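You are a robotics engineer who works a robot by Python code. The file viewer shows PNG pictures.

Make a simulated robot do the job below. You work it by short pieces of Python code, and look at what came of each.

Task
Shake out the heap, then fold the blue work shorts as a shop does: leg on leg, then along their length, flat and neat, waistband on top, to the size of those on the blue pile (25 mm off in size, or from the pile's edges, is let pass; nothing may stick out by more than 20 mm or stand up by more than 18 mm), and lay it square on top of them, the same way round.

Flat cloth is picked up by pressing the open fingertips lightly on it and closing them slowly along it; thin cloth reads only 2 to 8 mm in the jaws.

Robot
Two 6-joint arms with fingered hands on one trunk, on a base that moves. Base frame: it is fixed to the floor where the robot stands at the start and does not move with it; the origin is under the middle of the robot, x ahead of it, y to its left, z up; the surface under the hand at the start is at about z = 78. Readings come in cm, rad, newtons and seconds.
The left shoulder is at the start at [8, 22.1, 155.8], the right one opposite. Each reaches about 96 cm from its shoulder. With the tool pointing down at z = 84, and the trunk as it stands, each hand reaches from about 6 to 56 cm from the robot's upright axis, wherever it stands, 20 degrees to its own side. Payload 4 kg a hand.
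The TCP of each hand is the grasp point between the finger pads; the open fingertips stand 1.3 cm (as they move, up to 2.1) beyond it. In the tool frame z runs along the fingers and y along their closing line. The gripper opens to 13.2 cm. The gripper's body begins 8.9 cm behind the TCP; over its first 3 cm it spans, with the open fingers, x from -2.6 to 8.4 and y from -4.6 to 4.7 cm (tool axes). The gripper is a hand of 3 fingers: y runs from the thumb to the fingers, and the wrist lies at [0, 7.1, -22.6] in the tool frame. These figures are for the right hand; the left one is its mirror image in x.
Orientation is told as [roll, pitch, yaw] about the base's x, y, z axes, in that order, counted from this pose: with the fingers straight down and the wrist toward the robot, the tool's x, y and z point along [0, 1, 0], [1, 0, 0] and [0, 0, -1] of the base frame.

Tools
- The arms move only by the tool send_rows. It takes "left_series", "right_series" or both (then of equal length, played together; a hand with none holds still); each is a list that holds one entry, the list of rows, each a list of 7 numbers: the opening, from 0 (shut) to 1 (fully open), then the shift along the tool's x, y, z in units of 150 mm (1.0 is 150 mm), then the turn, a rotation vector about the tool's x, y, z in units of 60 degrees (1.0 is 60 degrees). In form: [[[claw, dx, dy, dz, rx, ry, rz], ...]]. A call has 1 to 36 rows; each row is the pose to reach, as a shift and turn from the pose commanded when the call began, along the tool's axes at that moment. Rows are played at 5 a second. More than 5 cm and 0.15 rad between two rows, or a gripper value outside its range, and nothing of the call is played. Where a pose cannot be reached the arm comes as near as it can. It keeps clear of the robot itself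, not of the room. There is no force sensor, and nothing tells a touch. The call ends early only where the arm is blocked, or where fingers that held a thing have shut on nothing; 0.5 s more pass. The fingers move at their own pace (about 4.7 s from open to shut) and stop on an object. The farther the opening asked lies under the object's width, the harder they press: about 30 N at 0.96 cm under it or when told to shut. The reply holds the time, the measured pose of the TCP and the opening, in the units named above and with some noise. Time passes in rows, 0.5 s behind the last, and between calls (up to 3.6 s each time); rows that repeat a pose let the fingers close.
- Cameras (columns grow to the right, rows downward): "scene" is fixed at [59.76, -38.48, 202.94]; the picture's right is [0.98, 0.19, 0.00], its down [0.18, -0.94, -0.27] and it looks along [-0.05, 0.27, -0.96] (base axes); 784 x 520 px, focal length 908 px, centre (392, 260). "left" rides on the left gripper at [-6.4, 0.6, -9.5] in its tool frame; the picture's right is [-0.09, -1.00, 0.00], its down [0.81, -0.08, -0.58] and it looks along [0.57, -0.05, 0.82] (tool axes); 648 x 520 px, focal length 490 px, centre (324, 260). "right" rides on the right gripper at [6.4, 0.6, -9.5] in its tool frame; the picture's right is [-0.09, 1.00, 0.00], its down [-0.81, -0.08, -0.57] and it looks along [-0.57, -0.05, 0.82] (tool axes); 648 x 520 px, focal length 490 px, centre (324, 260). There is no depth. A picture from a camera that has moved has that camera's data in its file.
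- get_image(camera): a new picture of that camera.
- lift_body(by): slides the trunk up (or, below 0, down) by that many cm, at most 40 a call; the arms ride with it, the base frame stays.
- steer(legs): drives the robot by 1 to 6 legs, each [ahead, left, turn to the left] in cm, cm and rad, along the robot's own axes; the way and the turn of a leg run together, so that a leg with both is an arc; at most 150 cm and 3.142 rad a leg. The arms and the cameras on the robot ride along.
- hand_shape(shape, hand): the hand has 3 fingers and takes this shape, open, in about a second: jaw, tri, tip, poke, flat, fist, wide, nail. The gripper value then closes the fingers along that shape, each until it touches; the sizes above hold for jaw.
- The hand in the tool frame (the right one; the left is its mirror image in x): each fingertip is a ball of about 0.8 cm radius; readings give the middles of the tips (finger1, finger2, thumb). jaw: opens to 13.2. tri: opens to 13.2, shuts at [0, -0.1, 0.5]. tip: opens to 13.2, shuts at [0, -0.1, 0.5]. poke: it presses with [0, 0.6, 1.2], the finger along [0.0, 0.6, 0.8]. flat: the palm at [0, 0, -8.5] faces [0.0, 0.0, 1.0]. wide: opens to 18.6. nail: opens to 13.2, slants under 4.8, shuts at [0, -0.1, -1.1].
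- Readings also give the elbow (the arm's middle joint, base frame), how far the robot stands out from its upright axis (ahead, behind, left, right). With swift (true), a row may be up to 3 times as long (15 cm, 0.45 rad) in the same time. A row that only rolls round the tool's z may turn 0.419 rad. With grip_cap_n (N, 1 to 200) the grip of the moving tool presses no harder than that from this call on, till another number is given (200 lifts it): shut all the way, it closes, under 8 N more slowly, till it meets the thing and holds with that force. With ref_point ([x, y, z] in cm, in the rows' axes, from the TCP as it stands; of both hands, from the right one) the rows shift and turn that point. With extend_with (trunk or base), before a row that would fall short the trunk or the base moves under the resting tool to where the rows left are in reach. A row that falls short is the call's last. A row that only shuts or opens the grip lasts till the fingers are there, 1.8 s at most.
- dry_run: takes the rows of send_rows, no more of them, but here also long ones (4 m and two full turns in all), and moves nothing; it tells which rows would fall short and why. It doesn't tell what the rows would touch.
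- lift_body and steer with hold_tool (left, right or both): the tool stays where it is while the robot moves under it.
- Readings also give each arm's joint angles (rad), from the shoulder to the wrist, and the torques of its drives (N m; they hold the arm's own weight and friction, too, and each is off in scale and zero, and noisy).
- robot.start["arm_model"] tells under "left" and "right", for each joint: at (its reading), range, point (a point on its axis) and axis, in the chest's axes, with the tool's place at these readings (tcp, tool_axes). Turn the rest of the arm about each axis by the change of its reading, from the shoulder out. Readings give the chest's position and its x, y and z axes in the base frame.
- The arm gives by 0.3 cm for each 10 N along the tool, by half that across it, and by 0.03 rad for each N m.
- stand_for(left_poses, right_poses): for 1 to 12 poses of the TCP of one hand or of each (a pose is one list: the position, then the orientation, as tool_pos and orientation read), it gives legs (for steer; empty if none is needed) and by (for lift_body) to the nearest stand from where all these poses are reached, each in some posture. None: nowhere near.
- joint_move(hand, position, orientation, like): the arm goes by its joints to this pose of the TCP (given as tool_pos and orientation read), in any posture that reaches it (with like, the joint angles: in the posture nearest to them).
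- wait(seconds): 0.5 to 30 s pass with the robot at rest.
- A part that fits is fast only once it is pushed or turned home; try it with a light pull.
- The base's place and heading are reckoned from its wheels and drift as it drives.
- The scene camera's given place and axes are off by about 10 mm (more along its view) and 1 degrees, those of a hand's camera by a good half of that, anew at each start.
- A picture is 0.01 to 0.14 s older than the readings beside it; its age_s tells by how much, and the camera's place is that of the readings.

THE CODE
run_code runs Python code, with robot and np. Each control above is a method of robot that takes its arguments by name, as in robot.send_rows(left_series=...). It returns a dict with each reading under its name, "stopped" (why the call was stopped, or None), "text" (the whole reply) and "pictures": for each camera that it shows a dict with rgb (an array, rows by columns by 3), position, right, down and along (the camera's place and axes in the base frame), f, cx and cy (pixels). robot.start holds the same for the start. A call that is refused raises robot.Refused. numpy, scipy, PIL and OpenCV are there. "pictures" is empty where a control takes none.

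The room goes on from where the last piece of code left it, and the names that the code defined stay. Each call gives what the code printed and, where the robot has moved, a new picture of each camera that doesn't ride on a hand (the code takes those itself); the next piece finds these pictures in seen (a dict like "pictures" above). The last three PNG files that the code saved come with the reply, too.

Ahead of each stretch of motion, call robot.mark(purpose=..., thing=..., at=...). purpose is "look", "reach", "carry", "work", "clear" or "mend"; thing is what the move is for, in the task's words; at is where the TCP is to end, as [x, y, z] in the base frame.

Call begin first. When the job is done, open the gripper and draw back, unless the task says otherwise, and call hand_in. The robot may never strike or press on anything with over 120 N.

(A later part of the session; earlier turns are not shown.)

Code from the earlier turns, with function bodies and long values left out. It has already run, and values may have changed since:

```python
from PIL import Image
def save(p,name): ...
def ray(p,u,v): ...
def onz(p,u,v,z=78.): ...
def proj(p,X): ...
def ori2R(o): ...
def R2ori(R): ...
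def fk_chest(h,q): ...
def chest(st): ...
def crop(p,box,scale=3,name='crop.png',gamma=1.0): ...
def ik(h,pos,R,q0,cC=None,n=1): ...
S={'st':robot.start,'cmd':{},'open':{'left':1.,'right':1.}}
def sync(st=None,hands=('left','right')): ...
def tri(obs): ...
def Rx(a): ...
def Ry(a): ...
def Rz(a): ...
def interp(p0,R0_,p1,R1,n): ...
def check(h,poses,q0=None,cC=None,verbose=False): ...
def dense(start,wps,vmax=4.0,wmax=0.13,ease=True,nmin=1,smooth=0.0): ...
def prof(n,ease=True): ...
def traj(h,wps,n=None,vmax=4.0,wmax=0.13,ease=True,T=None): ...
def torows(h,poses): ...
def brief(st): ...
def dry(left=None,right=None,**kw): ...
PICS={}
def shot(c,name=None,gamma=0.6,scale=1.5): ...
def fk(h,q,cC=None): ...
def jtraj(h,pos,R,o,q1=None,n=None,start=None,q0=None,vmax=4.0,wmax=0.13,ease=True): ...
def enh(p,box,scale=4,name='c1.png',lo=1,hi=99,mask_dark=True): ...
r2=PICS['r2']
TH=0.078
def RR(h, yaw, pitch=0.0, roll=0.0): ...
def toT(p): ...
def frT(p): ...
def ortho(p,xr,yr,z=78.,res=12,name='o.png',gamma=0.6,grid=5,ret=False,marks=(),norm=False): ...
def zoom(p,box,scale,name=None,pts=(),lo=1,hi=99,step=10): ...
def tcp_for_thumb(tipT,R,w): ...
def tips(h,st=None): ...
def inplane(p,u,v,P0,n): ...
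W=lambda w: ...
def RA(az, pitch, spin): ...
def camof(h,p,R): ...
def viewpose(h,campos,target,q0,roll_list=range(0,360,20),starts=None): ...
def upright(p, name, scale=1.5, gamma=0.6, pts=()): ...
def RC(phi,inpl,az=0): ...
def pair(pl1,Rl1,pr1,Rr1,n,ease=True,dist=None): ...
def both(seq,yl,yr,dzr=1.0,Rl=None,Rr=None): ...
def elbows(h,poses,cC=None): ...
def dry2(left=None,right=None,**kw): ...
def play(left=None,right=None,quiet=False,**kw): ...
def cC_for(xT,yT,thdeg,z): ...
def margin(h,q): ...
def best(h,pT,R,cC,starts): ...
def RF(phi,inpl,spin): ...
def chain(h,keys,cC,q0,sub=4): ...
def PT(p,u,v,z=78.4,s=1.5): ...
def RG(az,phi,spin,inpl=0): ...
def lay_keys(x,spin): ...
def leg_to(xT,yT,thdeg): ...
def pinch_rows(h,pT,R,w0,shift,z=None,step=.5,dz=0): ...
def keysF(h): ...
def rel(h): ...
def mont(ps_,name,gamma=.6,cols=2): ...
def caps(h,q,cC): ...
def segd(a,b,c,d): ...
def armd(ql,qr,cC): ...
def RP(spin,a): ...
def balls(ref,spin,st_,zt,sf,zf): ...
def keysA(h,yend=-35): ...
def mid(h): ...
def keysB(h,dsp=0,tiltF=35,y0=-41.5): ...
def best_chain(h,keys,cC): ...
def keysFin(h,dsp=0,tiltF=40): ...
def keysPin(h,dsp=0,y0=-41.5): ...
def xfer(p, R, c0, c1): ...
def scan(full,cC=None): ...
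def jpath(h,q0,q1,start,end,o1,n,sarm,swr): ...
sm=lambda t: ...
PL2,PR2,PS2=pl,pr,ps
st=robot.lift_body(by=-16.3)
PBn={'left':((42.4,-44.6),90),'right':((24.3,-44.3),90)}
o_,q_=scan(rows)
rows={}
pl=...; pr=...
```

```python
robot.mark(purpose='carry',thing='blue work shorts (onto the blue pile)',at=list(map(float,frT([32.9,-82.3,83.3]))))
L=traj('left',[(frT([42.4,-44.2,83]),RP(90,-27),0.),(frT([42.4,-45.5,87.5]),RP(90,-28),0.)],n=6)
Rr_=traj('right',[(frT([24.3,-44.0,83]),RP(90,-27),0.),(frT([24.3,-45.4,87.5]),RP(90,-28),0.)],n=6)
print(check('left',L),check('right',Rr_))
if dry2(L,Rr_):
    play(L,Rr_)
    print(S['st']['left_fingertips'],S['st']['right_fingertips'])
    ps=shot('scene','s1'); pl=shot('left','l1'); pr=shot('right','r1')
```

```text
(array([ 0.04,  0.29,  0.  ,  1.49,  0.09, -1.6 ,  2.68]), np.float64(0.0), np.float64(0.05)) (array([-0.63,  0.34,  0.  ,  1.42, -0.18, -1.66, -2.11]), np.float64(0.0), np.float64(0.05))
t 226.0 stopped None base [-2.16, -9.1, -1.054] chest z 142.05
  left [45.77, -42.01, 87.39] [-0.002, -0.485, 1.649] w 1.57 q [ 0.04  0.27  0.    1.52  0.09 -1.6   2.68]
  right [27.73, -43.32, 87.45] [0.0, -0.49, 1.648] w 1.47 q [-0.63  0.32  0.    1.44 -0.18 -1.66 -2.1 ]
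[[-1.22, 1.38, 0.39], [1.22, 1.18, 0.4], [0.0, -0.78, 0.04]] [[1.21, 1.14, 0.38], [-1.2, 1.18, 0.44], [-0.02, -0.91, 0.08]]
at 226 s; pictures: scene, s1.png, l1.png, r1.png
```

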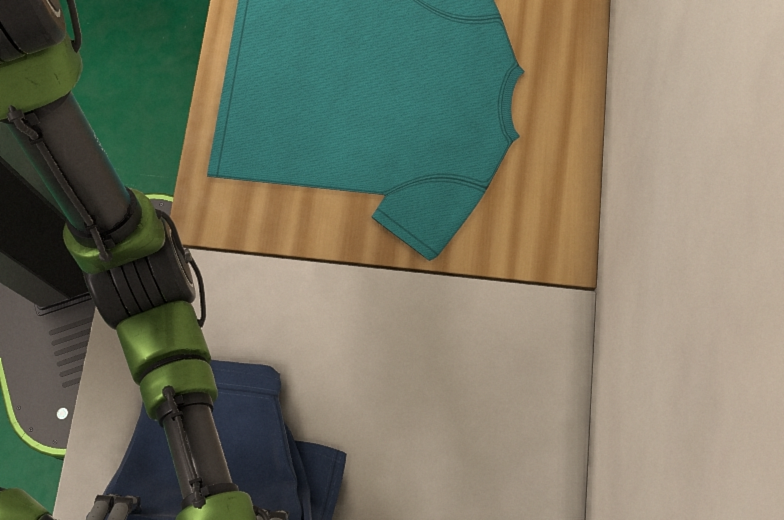

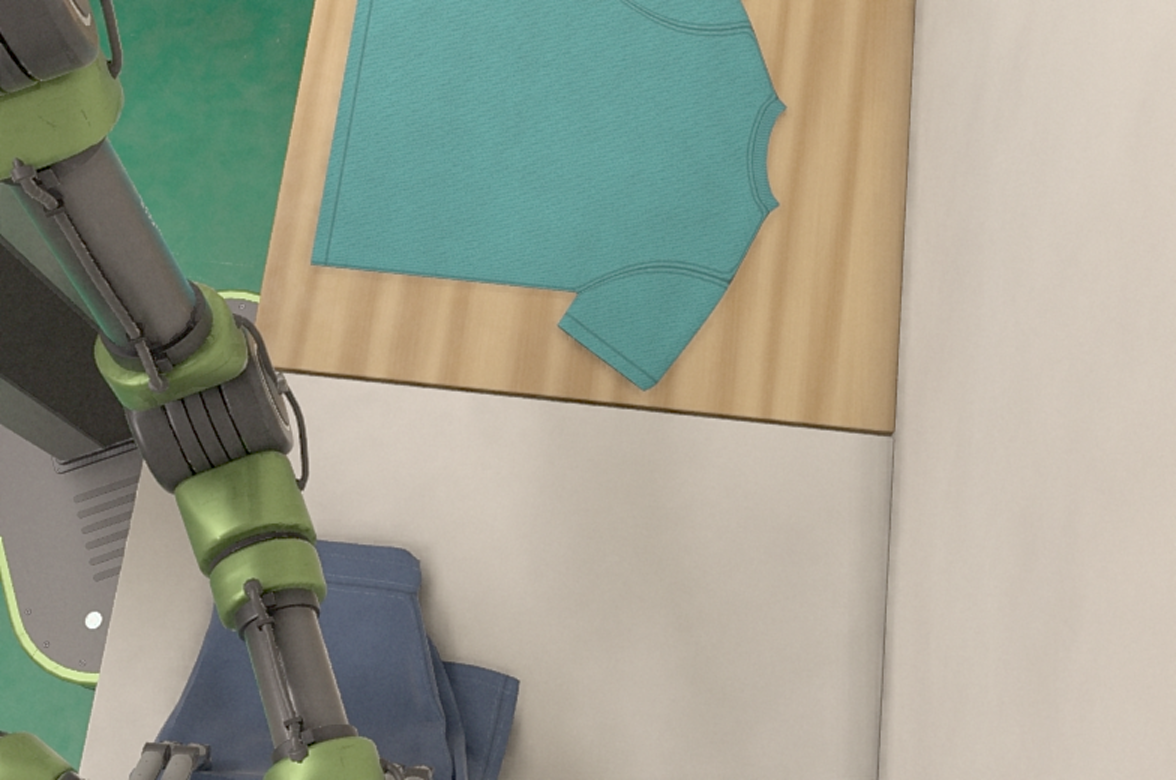

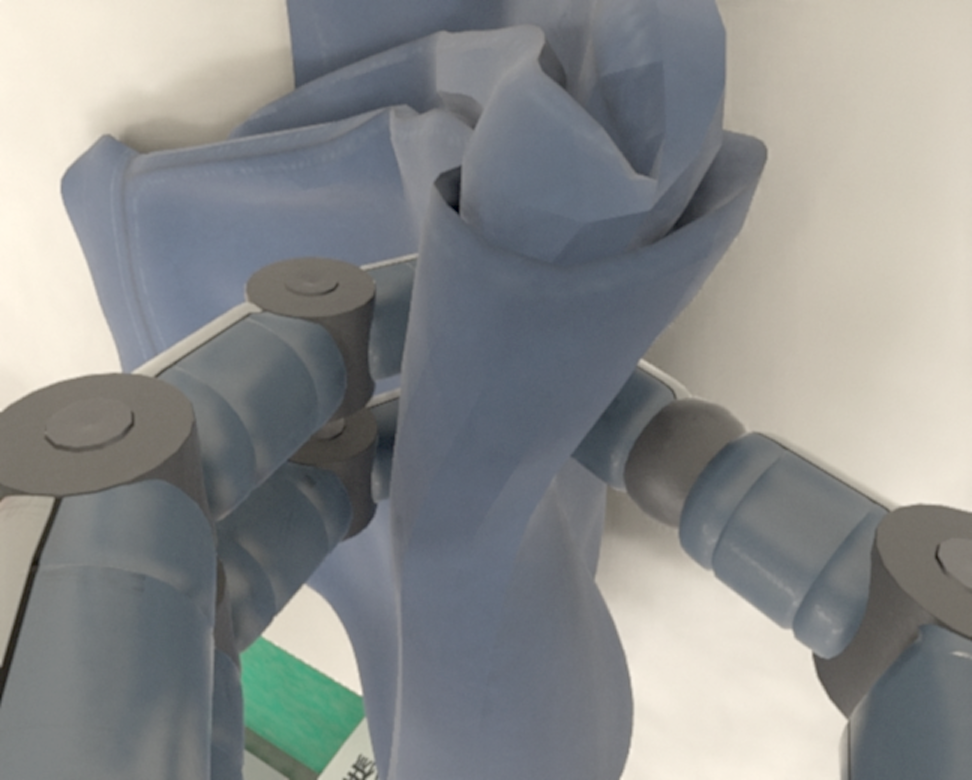

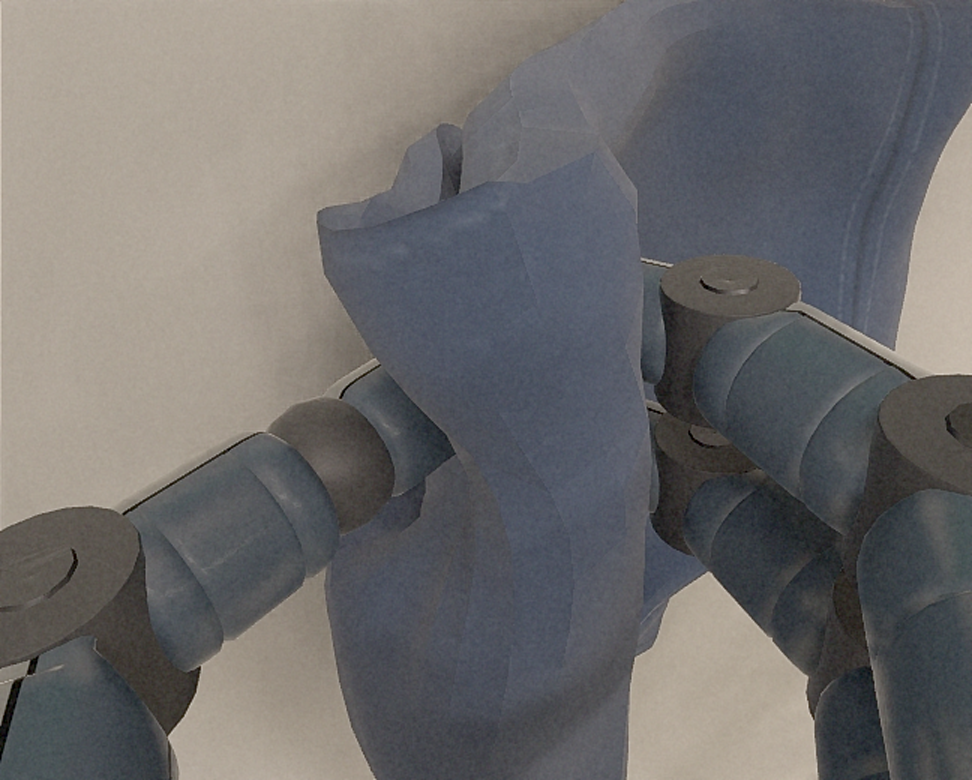

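```python
st=robot.steer(legs=[leg_to(-3.3,-27,-64.86)]); sync(st); brief(st)
b=st['robot x, y, heading']; print(toT([b[0],b[1],0]),np.degrees(b[2]-TH))
print({h:toT(S['cmd'][h][0]) for h in ('left','right')})
ps=shot('scene','s1'); pl=shot('left','l1'); pr=shot('right','r1')
```

```text
t 228.4 stopped None base [-1.09, -27.17, -1.058] chest z 142.05
  left [46.91, -60.12, 87.41] [0.0, -0.489, 1.651] w 1.57 q [ 0.04  0.27  0.    1.52  0.09 -1.6   2.68]
  right [28.89, -61.56, 87.47] [0.0, -0.49, 1.651] w 1.47 q [-0.63  0.33  0.    1.44 -0.18 -1.66 -2.1 ]
[ -3.2 -27.    0. ] -65.08800552686152
{'left': array([ 42.08, -63.59,  87.41]), 'right': array([ 24.01, -63.62,  87.47])}
at 228 s; pictures: scene, s1.png, l1.png, r1.png
```

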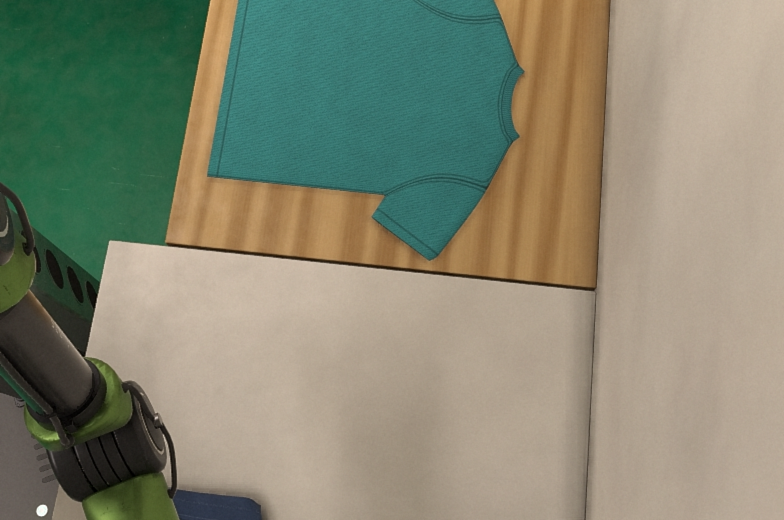

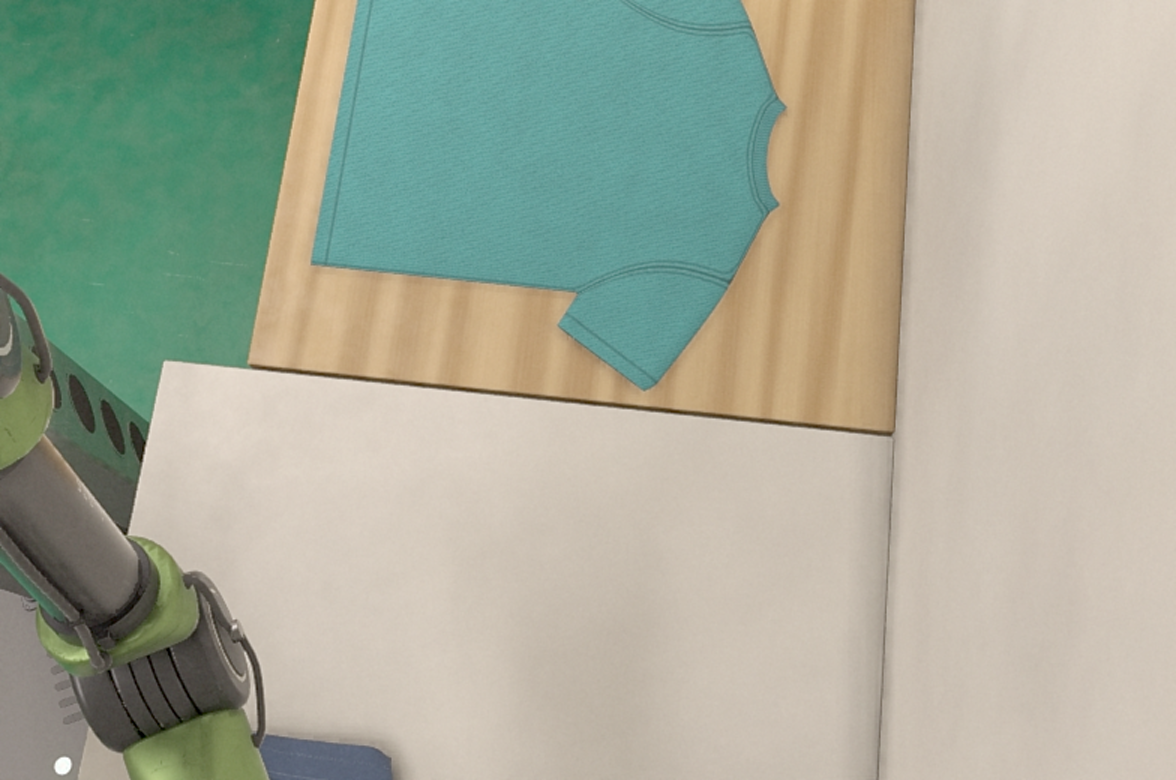

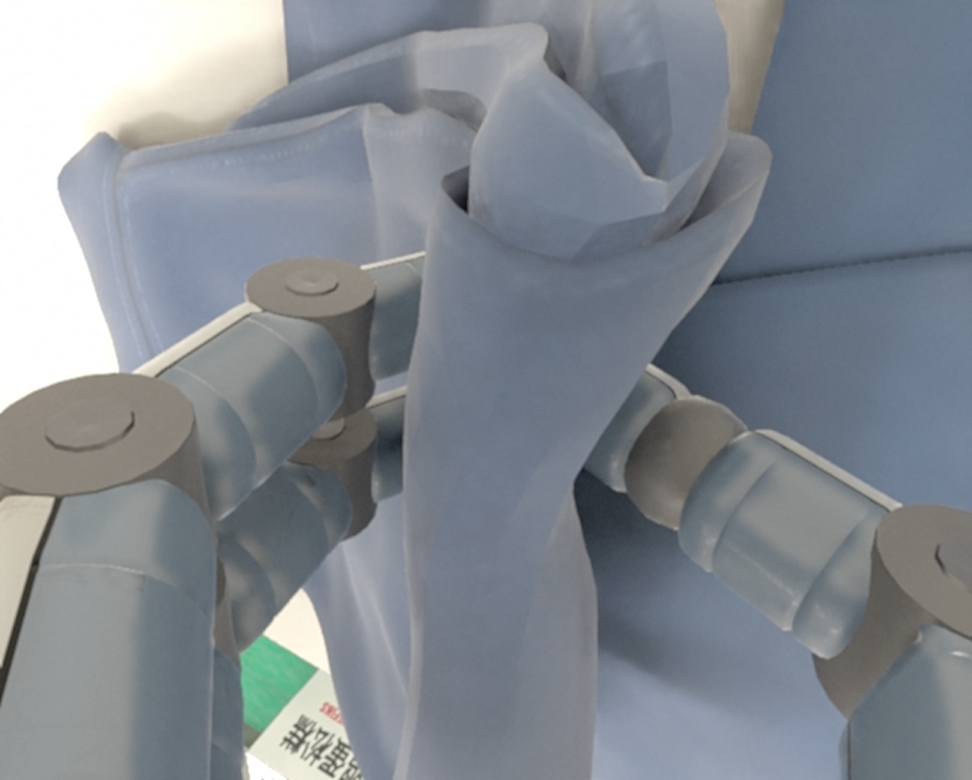

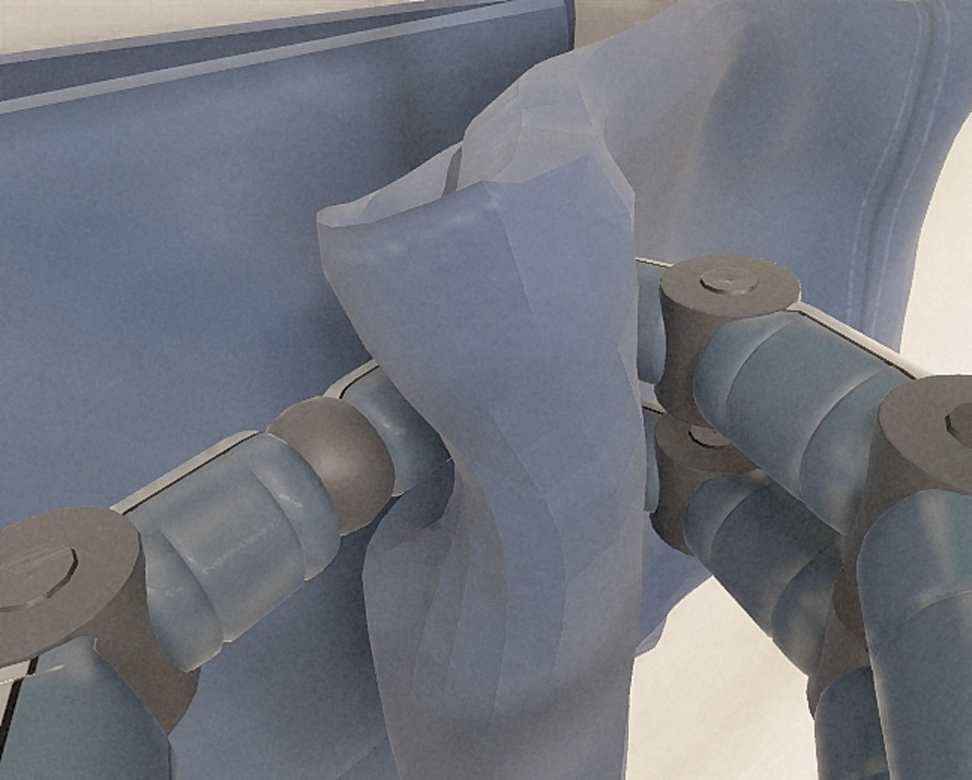

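```python
print('pile near edge top',PT(pr,0,103,80.6),PT(pr,500,2,80.6),'lower',PT(pr,0,55,79.2),PT(pr,400,1,79.2))
st=robot.steer(legs=[leg_to(-3.5,-39.5,-65.09)]); sync(st); brief(st)
b=st['robot x, y, heading']; print(toT([b[0],b[1],0]),np.degrees(b[2]-TH))
print({h:toT(S['cmd'][h][0]) for h in ('left','right')})
pl=shot('left','l1'); pr=shot('right','r1')
```

```text
pile near edge top [ 20.1  -69.06  80.6 ] [ 19.94 -59.24  80.6 ] lower [ 19.54 -68.85  79.2 ] [ 19.77 -60.97  79.2 ]
t 230.5 stopped None base [-0.72, -39.6, -1.055] chest z 142.05
  left [47.43, -72.33, 87.43] [0.0, -0.489, 1.651] w 1.57 q [ 0.04  0.27  0.    1.52  0.09 -1.6   2.68]
  right [29.41, -73.76, 87.49] [0.0, -0.49, 1.649] w 1.47 q [-0.63  0.33  0.    1.44 -0.18 -1.66 -2.1 ]
[ -3.8  -39.42   0.  ] -64.91611818832227
{'left': array([ 41.65, -75.81,  87.43]), 'right': array([ 23.57, -75.83,  87.49])}
at 231 s; pictures: scene, l1.png, r1.png
```

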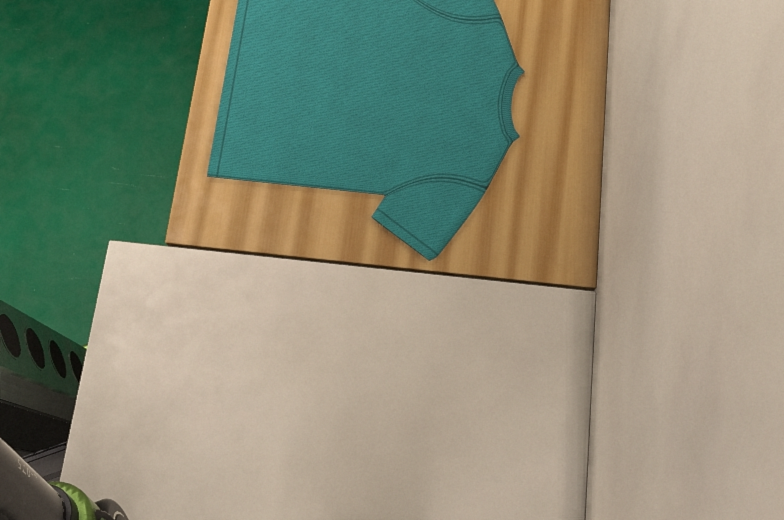

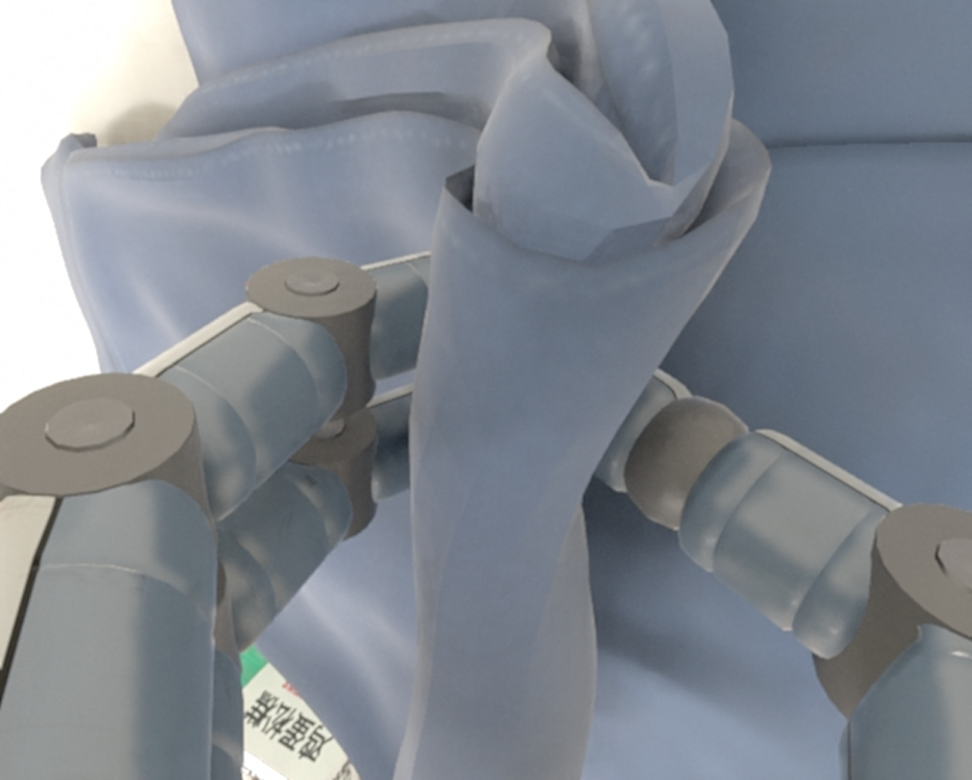

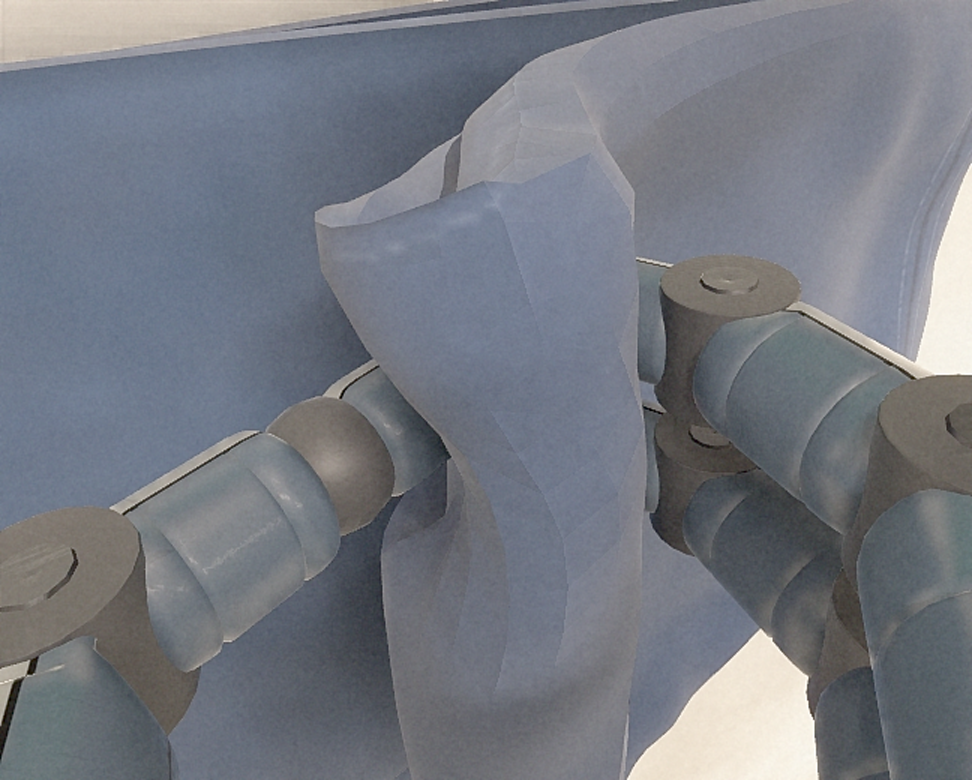

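```python
print('pile near edge top',PT(pr,0,65,80.6),PT(pr,300,37,80.6),PT(pr,600,6,80.6))
print('piece near edge',PT(pr,760,0,82),PT(pr,650,20,83))
print('pile top far seam L',PT(pl,775,146,80.8),PT(pl,970,141,80.8))
print('piece waist far corner L',PT(pl,70,150,81.5))
p2=PICS['r2'] if False else r2
print('old ref',PT(r2,552,296,80.8,1),PT(r2,352,368,80.8,1),PT(r2,430,333,80.8,1),PT(r2,490,311,80.8,1),PT(r2,284,383,80.8,1),PT(r2,363,268,80,1),PT(r2,352,287,80.3,1))
```

```text
pile near edge top [ 19.12 -81.07  80.6 ] [ 19.51 -75.96  80.6 ] [ 19.98 -68.91  80.6 ]
piece near edge [ 20.27 -65.35  82.  ] [ 20.   -69.37  83.  ]
pile top far seam L [ 44.38 -78.29  80.8 ] [ 45.15 -81.34  80.8 ]
piece waist far corner L [ 39.87 -58.17  81.5 ]
old ref [ 47.87 -85.02  80.8 ] [ 40.96 -64.77  80.8 ] [ 44.34 -72.68  80.8 ] [ 46.46 -78.76  80.8 ] [ 39.56 -57.91  80.8 ] [ 51.02 -66.12  80.  ] [ 49.08 -64.94  80.3 ]
at 231 s; pictures: none, as the robot has not moved
```

```python
def fin(h):
    x,y=(41.6,-81.9) if h=='left' else (23.5,-81.7)
    return [(frT([x,y+3,84.5]),RP(90,-35),0.),(frT([x,y,83.3]),RP(90,-40),0.)]
L=traj('left',fin('left'),n=8); Rr_=traj('right',fin('right'),n=8)
print(check('left',L),check('right',Rr_))
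if dry2(L,Rr_):
    play(L,Rr_)
    pl=shot('left','l1'); pr=shot('right','r1')
```

```text
(array([-0.05,  0.62,  0.  ,  0.81, -0.  , -1.43,  2.76]), np.float64(0.0), np.float64(0.12)) (array([-0.46,  0.53,  0.  ,  0.95,  0.  , -1.49, -2.24]), np.float64(0.0), np.float64(0.08))
t 232.8 stopped None base [-0.72, -39.59, -1.055] chest z 142.05
  left [47.86, -78.45, 83.28] [0.002, -0.698, 1.648] w 1.57 q [-0.05  0.6   0.    0.86  0.   -1.45  2.76]
  right [29.78, -79.67, 83.27] [0.002, -0.696, 1.651] w 1.47 q [-0.47  0.51  0.    0.99 -0.   -1.5  -2.24]
at 233 s; pictures: scene, l1.png, r1.png
```

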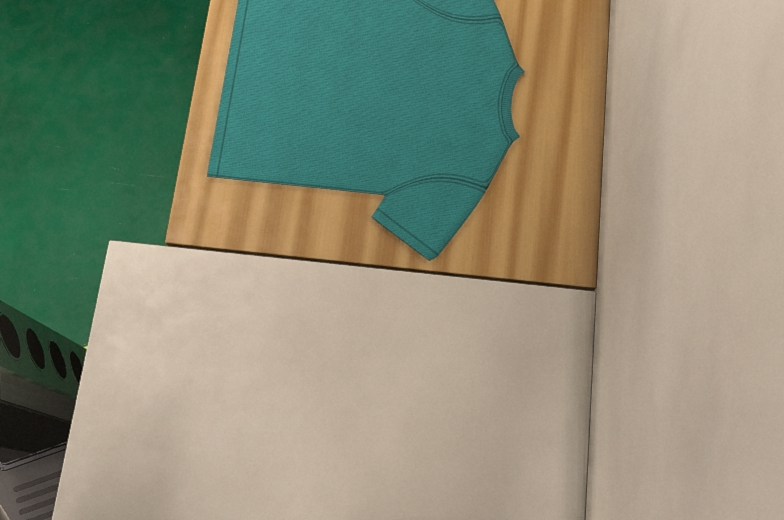

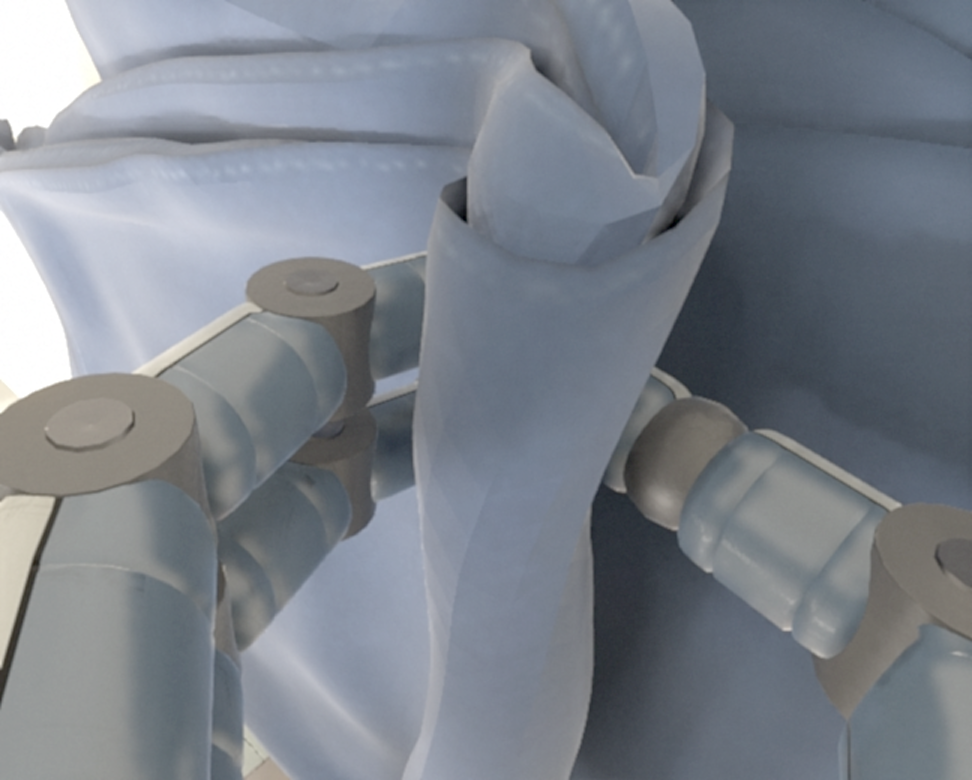

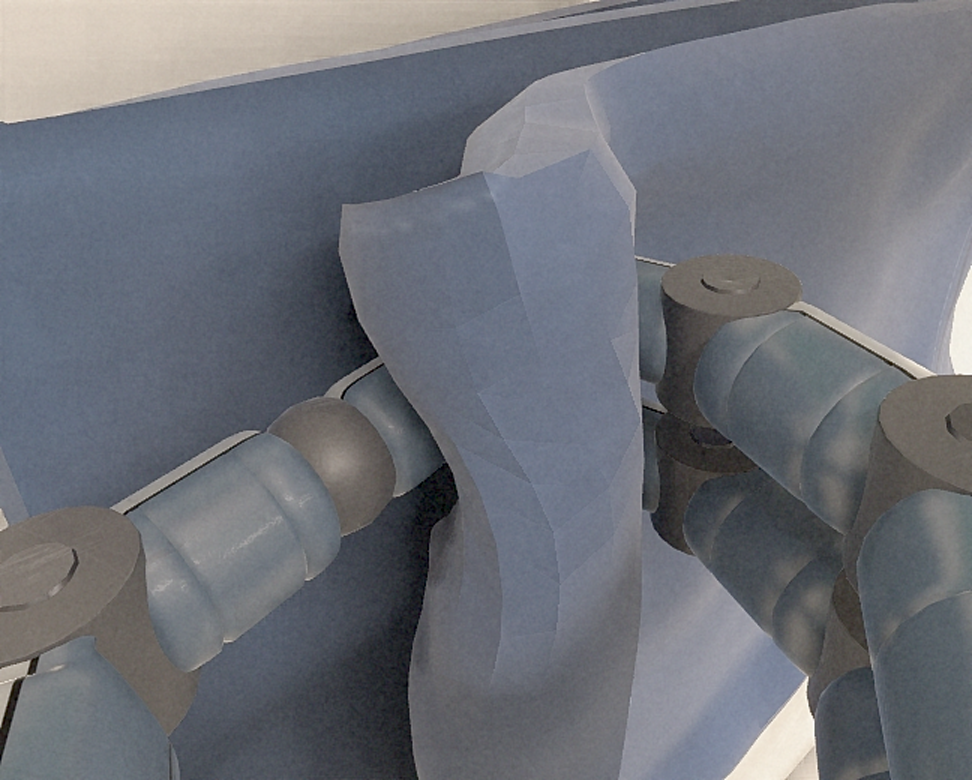

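```python
for z in (80.0,80.8):
    print(z,'pile nose R',PT(pr,0,450,z),PT(pr,30,510,z),PT(pr,2,522,z),'near edge',PT(pr,0,122,z),PT(pr,300,62,z),PT(pr,600,8,z))
print('piece near edge',PT(pr,620,60,83),PT(pr,800,15,82.3),PT(pr,930,2,82.3))
print('piece crotch corner',PT(pr,530,82,84),PT(pr,343,205,84.5))
ortho(pr,(14,40),(-90,-55),z=80.8,res=24,name='o1.png')
ortho(pl,(28,54),(-90,-55),z=80.8,res=24,name='o2.png')
```

```text
80.0 pile nose R [ 23.2  -88.06  80.  ] [ 24.33 -88.13  80.  ] [ 24.32 -88.52  80.  ] near edge [ 19.08 -86.29  80.  ] [ 19.19 -82.19  80.  ] [ 19.47 -75.66  80.  ]
80.8 pile nose R [ 22.77 -88.02  80.8 ] [ 23.81 -88.09  80.8 ] [ 23.8  -88.44  80.8 ] near edge [ 18.94 -86.37  80.8 ] [ 19.04 -82.57  80.8 ] [ 19.3  -76.52  80.8 ]
piece near edge [ 19.61 -78.45  83.  ] [ 20.01 -72.31  82.3 ] [ 20.66 -66.43  82.3 ]
piece crotch corner [ 19.25 -81.19  84.  ] [ 19.73 -84.23  84.5 ]
at 233 s; pictures: o1.png, o2.png
```

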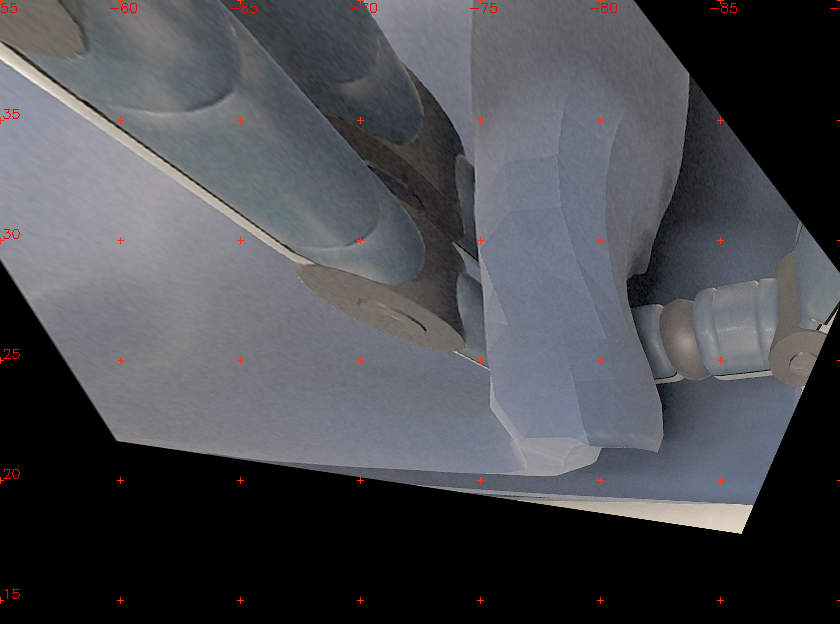

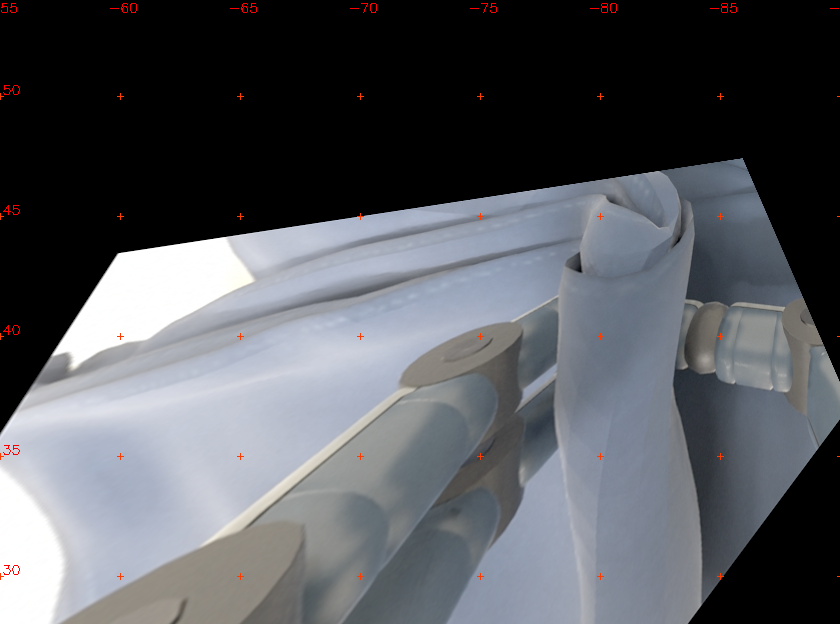

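```python
st=S['st']
def cam_from(h,p_now,pos,ori):
    Rn=ori2R(st[h+'_orientation']); pn=np.array(st[h+'_tool_pos']); R=ori2R(ori); M=R@Rn.T
    c=dict(p_now); c['position']=np.array(pos)+M@(np.array(p_now['position'])-pn)
    for k_ in ('right','down','along'): c[k_]=M@np.array(p_now[k_])
    return c
c1=cam_from('left',pl,[46.91,-60.12,87.41],[0,-.489,1.651]); c2=cam_from('left',pl,[47.43,-72.33,87.43],[0,-.489,1.651])
print('stop1 seam',PT(c1,715,283,80.8),PT(c1,850,264,80.8),PT(c1,970,253,80.8),'leg hem',PT(c1,780,0,80.3),PT(c1,752,130,80.3))
print('stop2 seam',PT(c2,775,146,80.8),PT(c2,970,141,80.8))
print('now seam',PT(pl,740,125,80.8),PT(pl,850,133,80.8),PT(pl,970,147,80.8),'leg edge',PT(pl,870,0,80.5),PT(pl,970,62,80.5))
zoom(pl,(440,0,648,160),5,'z1.png')
ortho(PICS['r33'],(14,56),(-92,-52),z=80.6,res=20,name='o1.png')
ortho(PICS['r3'],(14,56),(-92,-52),z=80.6,res=20,name='o2.png')
```

```text
stop1 seam [ 41.79 -65.7   80.8 ] [ 42.96 -68.06  80.8 ] [ 43.74 -69.87  80.8 ] leg hem [ 47.16 -65.29  80.3 ] [ 44.88 -65.47  80.3 ]
stop2 seam [ 44.37 -78.24  80.8 ] [ 45.14 -81.3   80.8 ]
now seam [ 45.6  -83.83  80.8 ] [ 45.85 -85.22  80.8 ] [ 46.02 -86.51  80.8 ] leg edge [ 47.25 -84.83  80.5 ] [ 46.82 -86.11  80.5 ]
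at 233 s; pictures: z1.png, o1.png, o2.png
```

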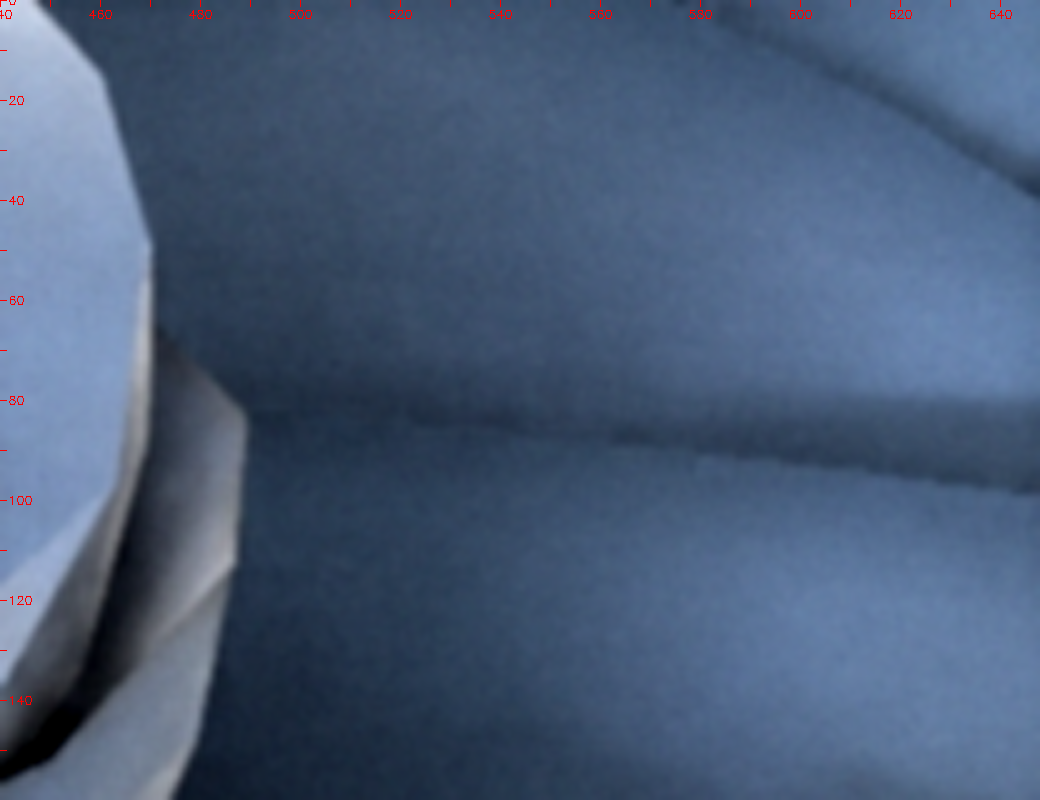

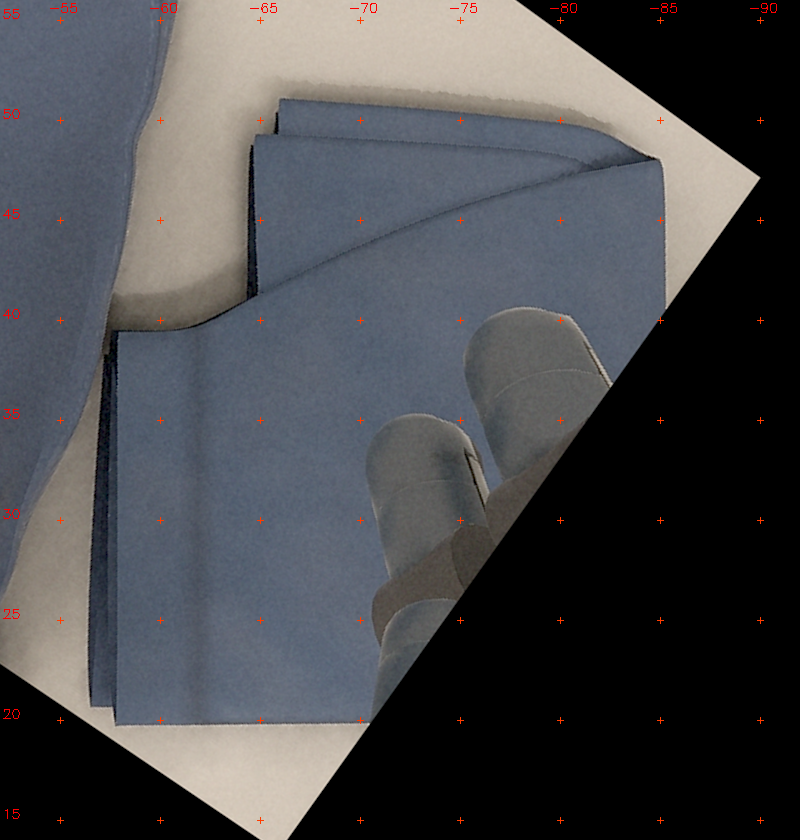

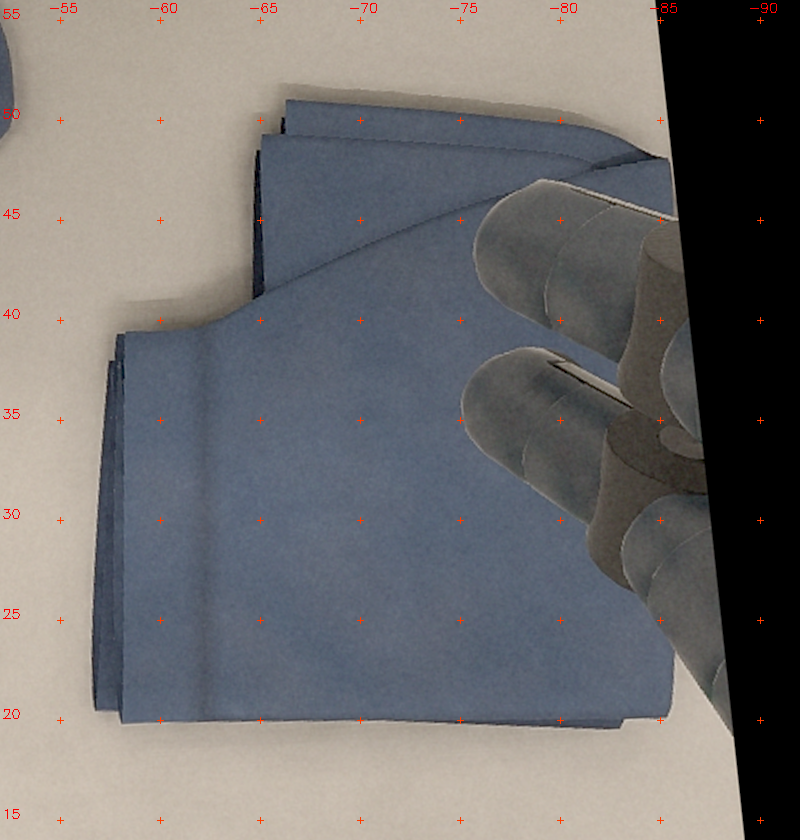

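```python
zoom(pr,(0,0,460,110),2.8,'z1.png')
zoom(pr,(0,260,110,400),6,'z2.png')
ps=shot('scene'); zoom(ps,(0,280,140,520),4,'z3.png')
print(toT(pl['position']),toT(pr['position']))
```

```text
[ 48.07 -87.55  90.93] [ 17.17 -87.49  91.02]
at 233 s; pictures: z1.png, z2.png, z3.png
```

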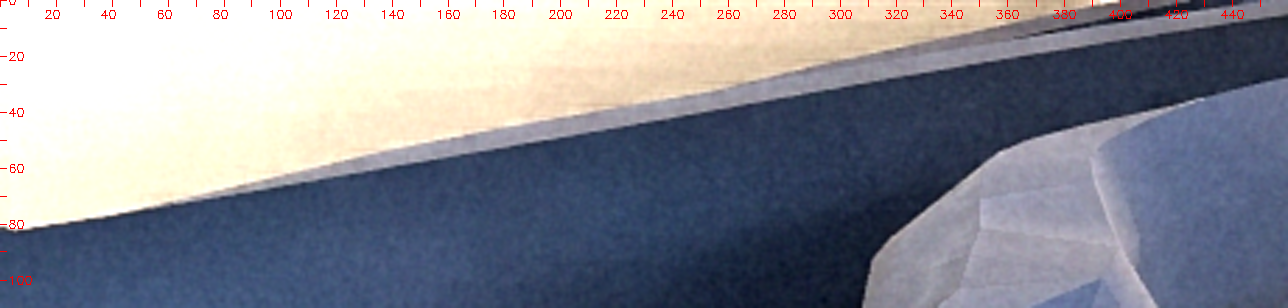

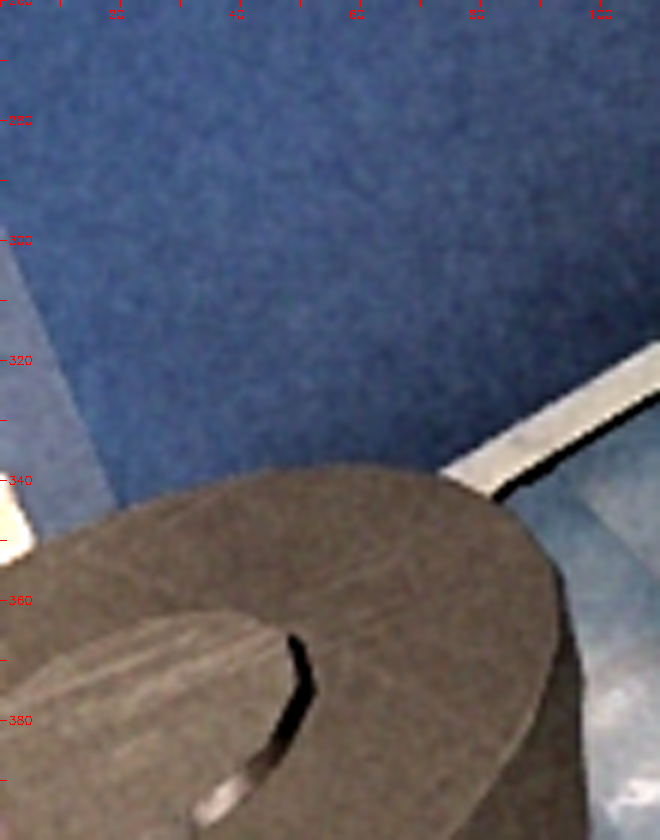

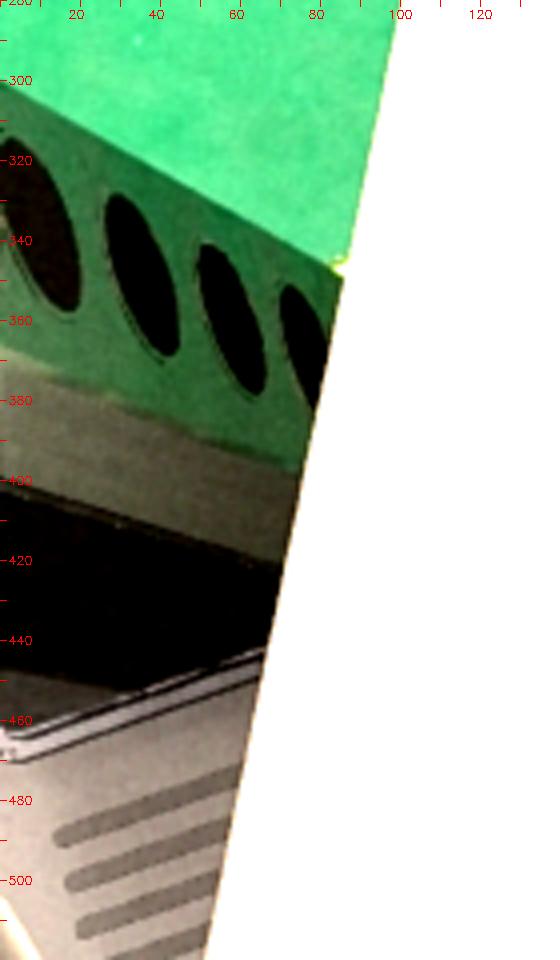

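```python
for z in (20,25,30,35,40):
    d0=PT(ps,93.5,620.5,z); d1=PT(ps,63,765.5,z); v0=PT(ps,77,499,z); v1=PT(ps,14.5,489.5,z,1)
    print(z,'dot',np.round(d0[:2],1),np.round((d1-d0)[:2],2),'(reck -0.33,-18.1)  vent',np.round(v0[:2],1),np.round((v1-v0)[:2],2),'(reck -0.93,-30.5)')
```

```text
20 dot [-11.1 -30.3] [ -0.03 -18.75] (reck -0.33,-18.1)  vent [-16.8 -14.4] [ -0.54 -31.42] (reck -0.93,-30.5)
25 dot [ -9.3 -30.7] [ -0.03 -18.24] (reck -0.33,-18.1)  vent [-14.8 -15.2] [ -0.53 -30.56] (reck -0.93,-30.5)
30 dot [ -7.4 -31. ] [ -0.03 -17.72] (reck -0.33,-18.1)  vent [-12.8 -16. ] [ -0.51 -29.7 ] (reck -0.93,-30.5)
35 dot [ -5.6 -31.4] [ -0.03 -17.21] (reck -0.33,-18.1)  vent [-10.8 -16.7] [ -0.5  -28.84] (reck -0.93,-30.5)
40 dot [ -3.7 -31.7] [ -0.03 -16.7 ] (reck -0.33,-18.1)  vent [ -8.8 -17.5] [ -0.48 -27.98] (reck -0.93,-30.5)
at 233 s; pictures: none, as the robot has not moved
```

```python
st=S['st']; b=st['robot x, y, heading']; bT=toT([b[0],b[1],0]); hd=np.degrees(b[2]-TH)
for cz in (142,138,135):
  for tl in (-28,-34,-40):
    cC=cC_for(bT[0],bT[1],hd,cz); out={}
    for h,x,y in (('left',41.1,-86.6),('right',23.1,-85.5)):
        keys=[([x,y,83.2],RP(87,tl)),([x,y-3,84.0],RP(87,tl)),([x,y-4.5,87],RP(87,tl+6)),([x,y,98],RP(87,-5))]
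        out[h]=chain(h,keys,cC,st[h+'_joint angles'],sub=1)
    print(cz,tl,round(out['left'][0],2),round(out['right'][0],2),[round(float(q[3]),2) for q in out['left'][1]],round(min(armd(a,b_,cC) for a,b_ in zip(out['left'][1],out['right'][1])),1))
```

```text
142 -28 0.29 0.29 [0.9, 0.72, 0.93, 1.68] 6.4
142 -34 -0.05 0.29 [0.7, 0.3, 0.74, 1.68] 6.4
142 -40 -1.44 0.29 [0.21, 0.21, 0.38, 1.68] 5.8
138 -28 0.28 0.2 [1.05, 0.9, 1.06, 1.74] 6.4
138 -34 0.26 0.2 [0.89, 0.68, 0.9, 1.74] 6.4
138 -40 -0.23 0.2 [0.66, 0.21, 0.68, 1.74] 6.3
135 -28 0.26 0.14 [1.14, 1.0, 1.14, 1.77] 6.4
135 -34 0.26 0.14 [1.0, 0.81, 0.99, 1.77] 6.4
135 -40 0.18 0.14 [0.81, 0.53, 0.8, 1.77] 6.4
at 233 s; pictures: none, as the robot has not moved
```

```python
robot.mark(purpose='carry',thing='blue work shorts (square on the pile)',at=list(map(float,frT([32.1,-85.6,83.2]))))
L=traj('left',[(frT([41.15,-86.0,83.2]),RP(87.5,-30),0.)],n=6); Rr_=traj('right',[(frT([23.1,-85.2,83.2]),RP(87.5,-30),0.)],n=6)
print(check('left',L),check('right',Rr_))
if dry2(L,Rr_):
    play(L,Rr_)
    pl=shot('left','l1'); pr=shot('right','r1')
```

```text
(array([-0.06,  0.6 ,  0.  ,  0.88,  0.07, -1.32,  2.71]), np.float64(0.0), np.float64(0.03)) (array([-0.46,  0.49,  0.  ,  1.05, -0.14, -1.45, -2.19]), np.float64(0.0), np.float64(0.03))
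t 234.5 stopped None base [-0.72, -39.59, -1.055] chest z 142.05
  left [47.72, -82.53, 83.17] [-0.002, -0.524, 1.606] w 1.54 q [-0.06  0.58  0.    0.92  0.07 -1.33  2.71]
  right [29.66, -83.17, 83.16] [0.002, -0.527, 1.606] w 1.47 q [-0.46  0.48  0.    1.07 -0.14 -1.45 -2.19]
at 235 s; pictures: scene, l1.png, r1.png
```

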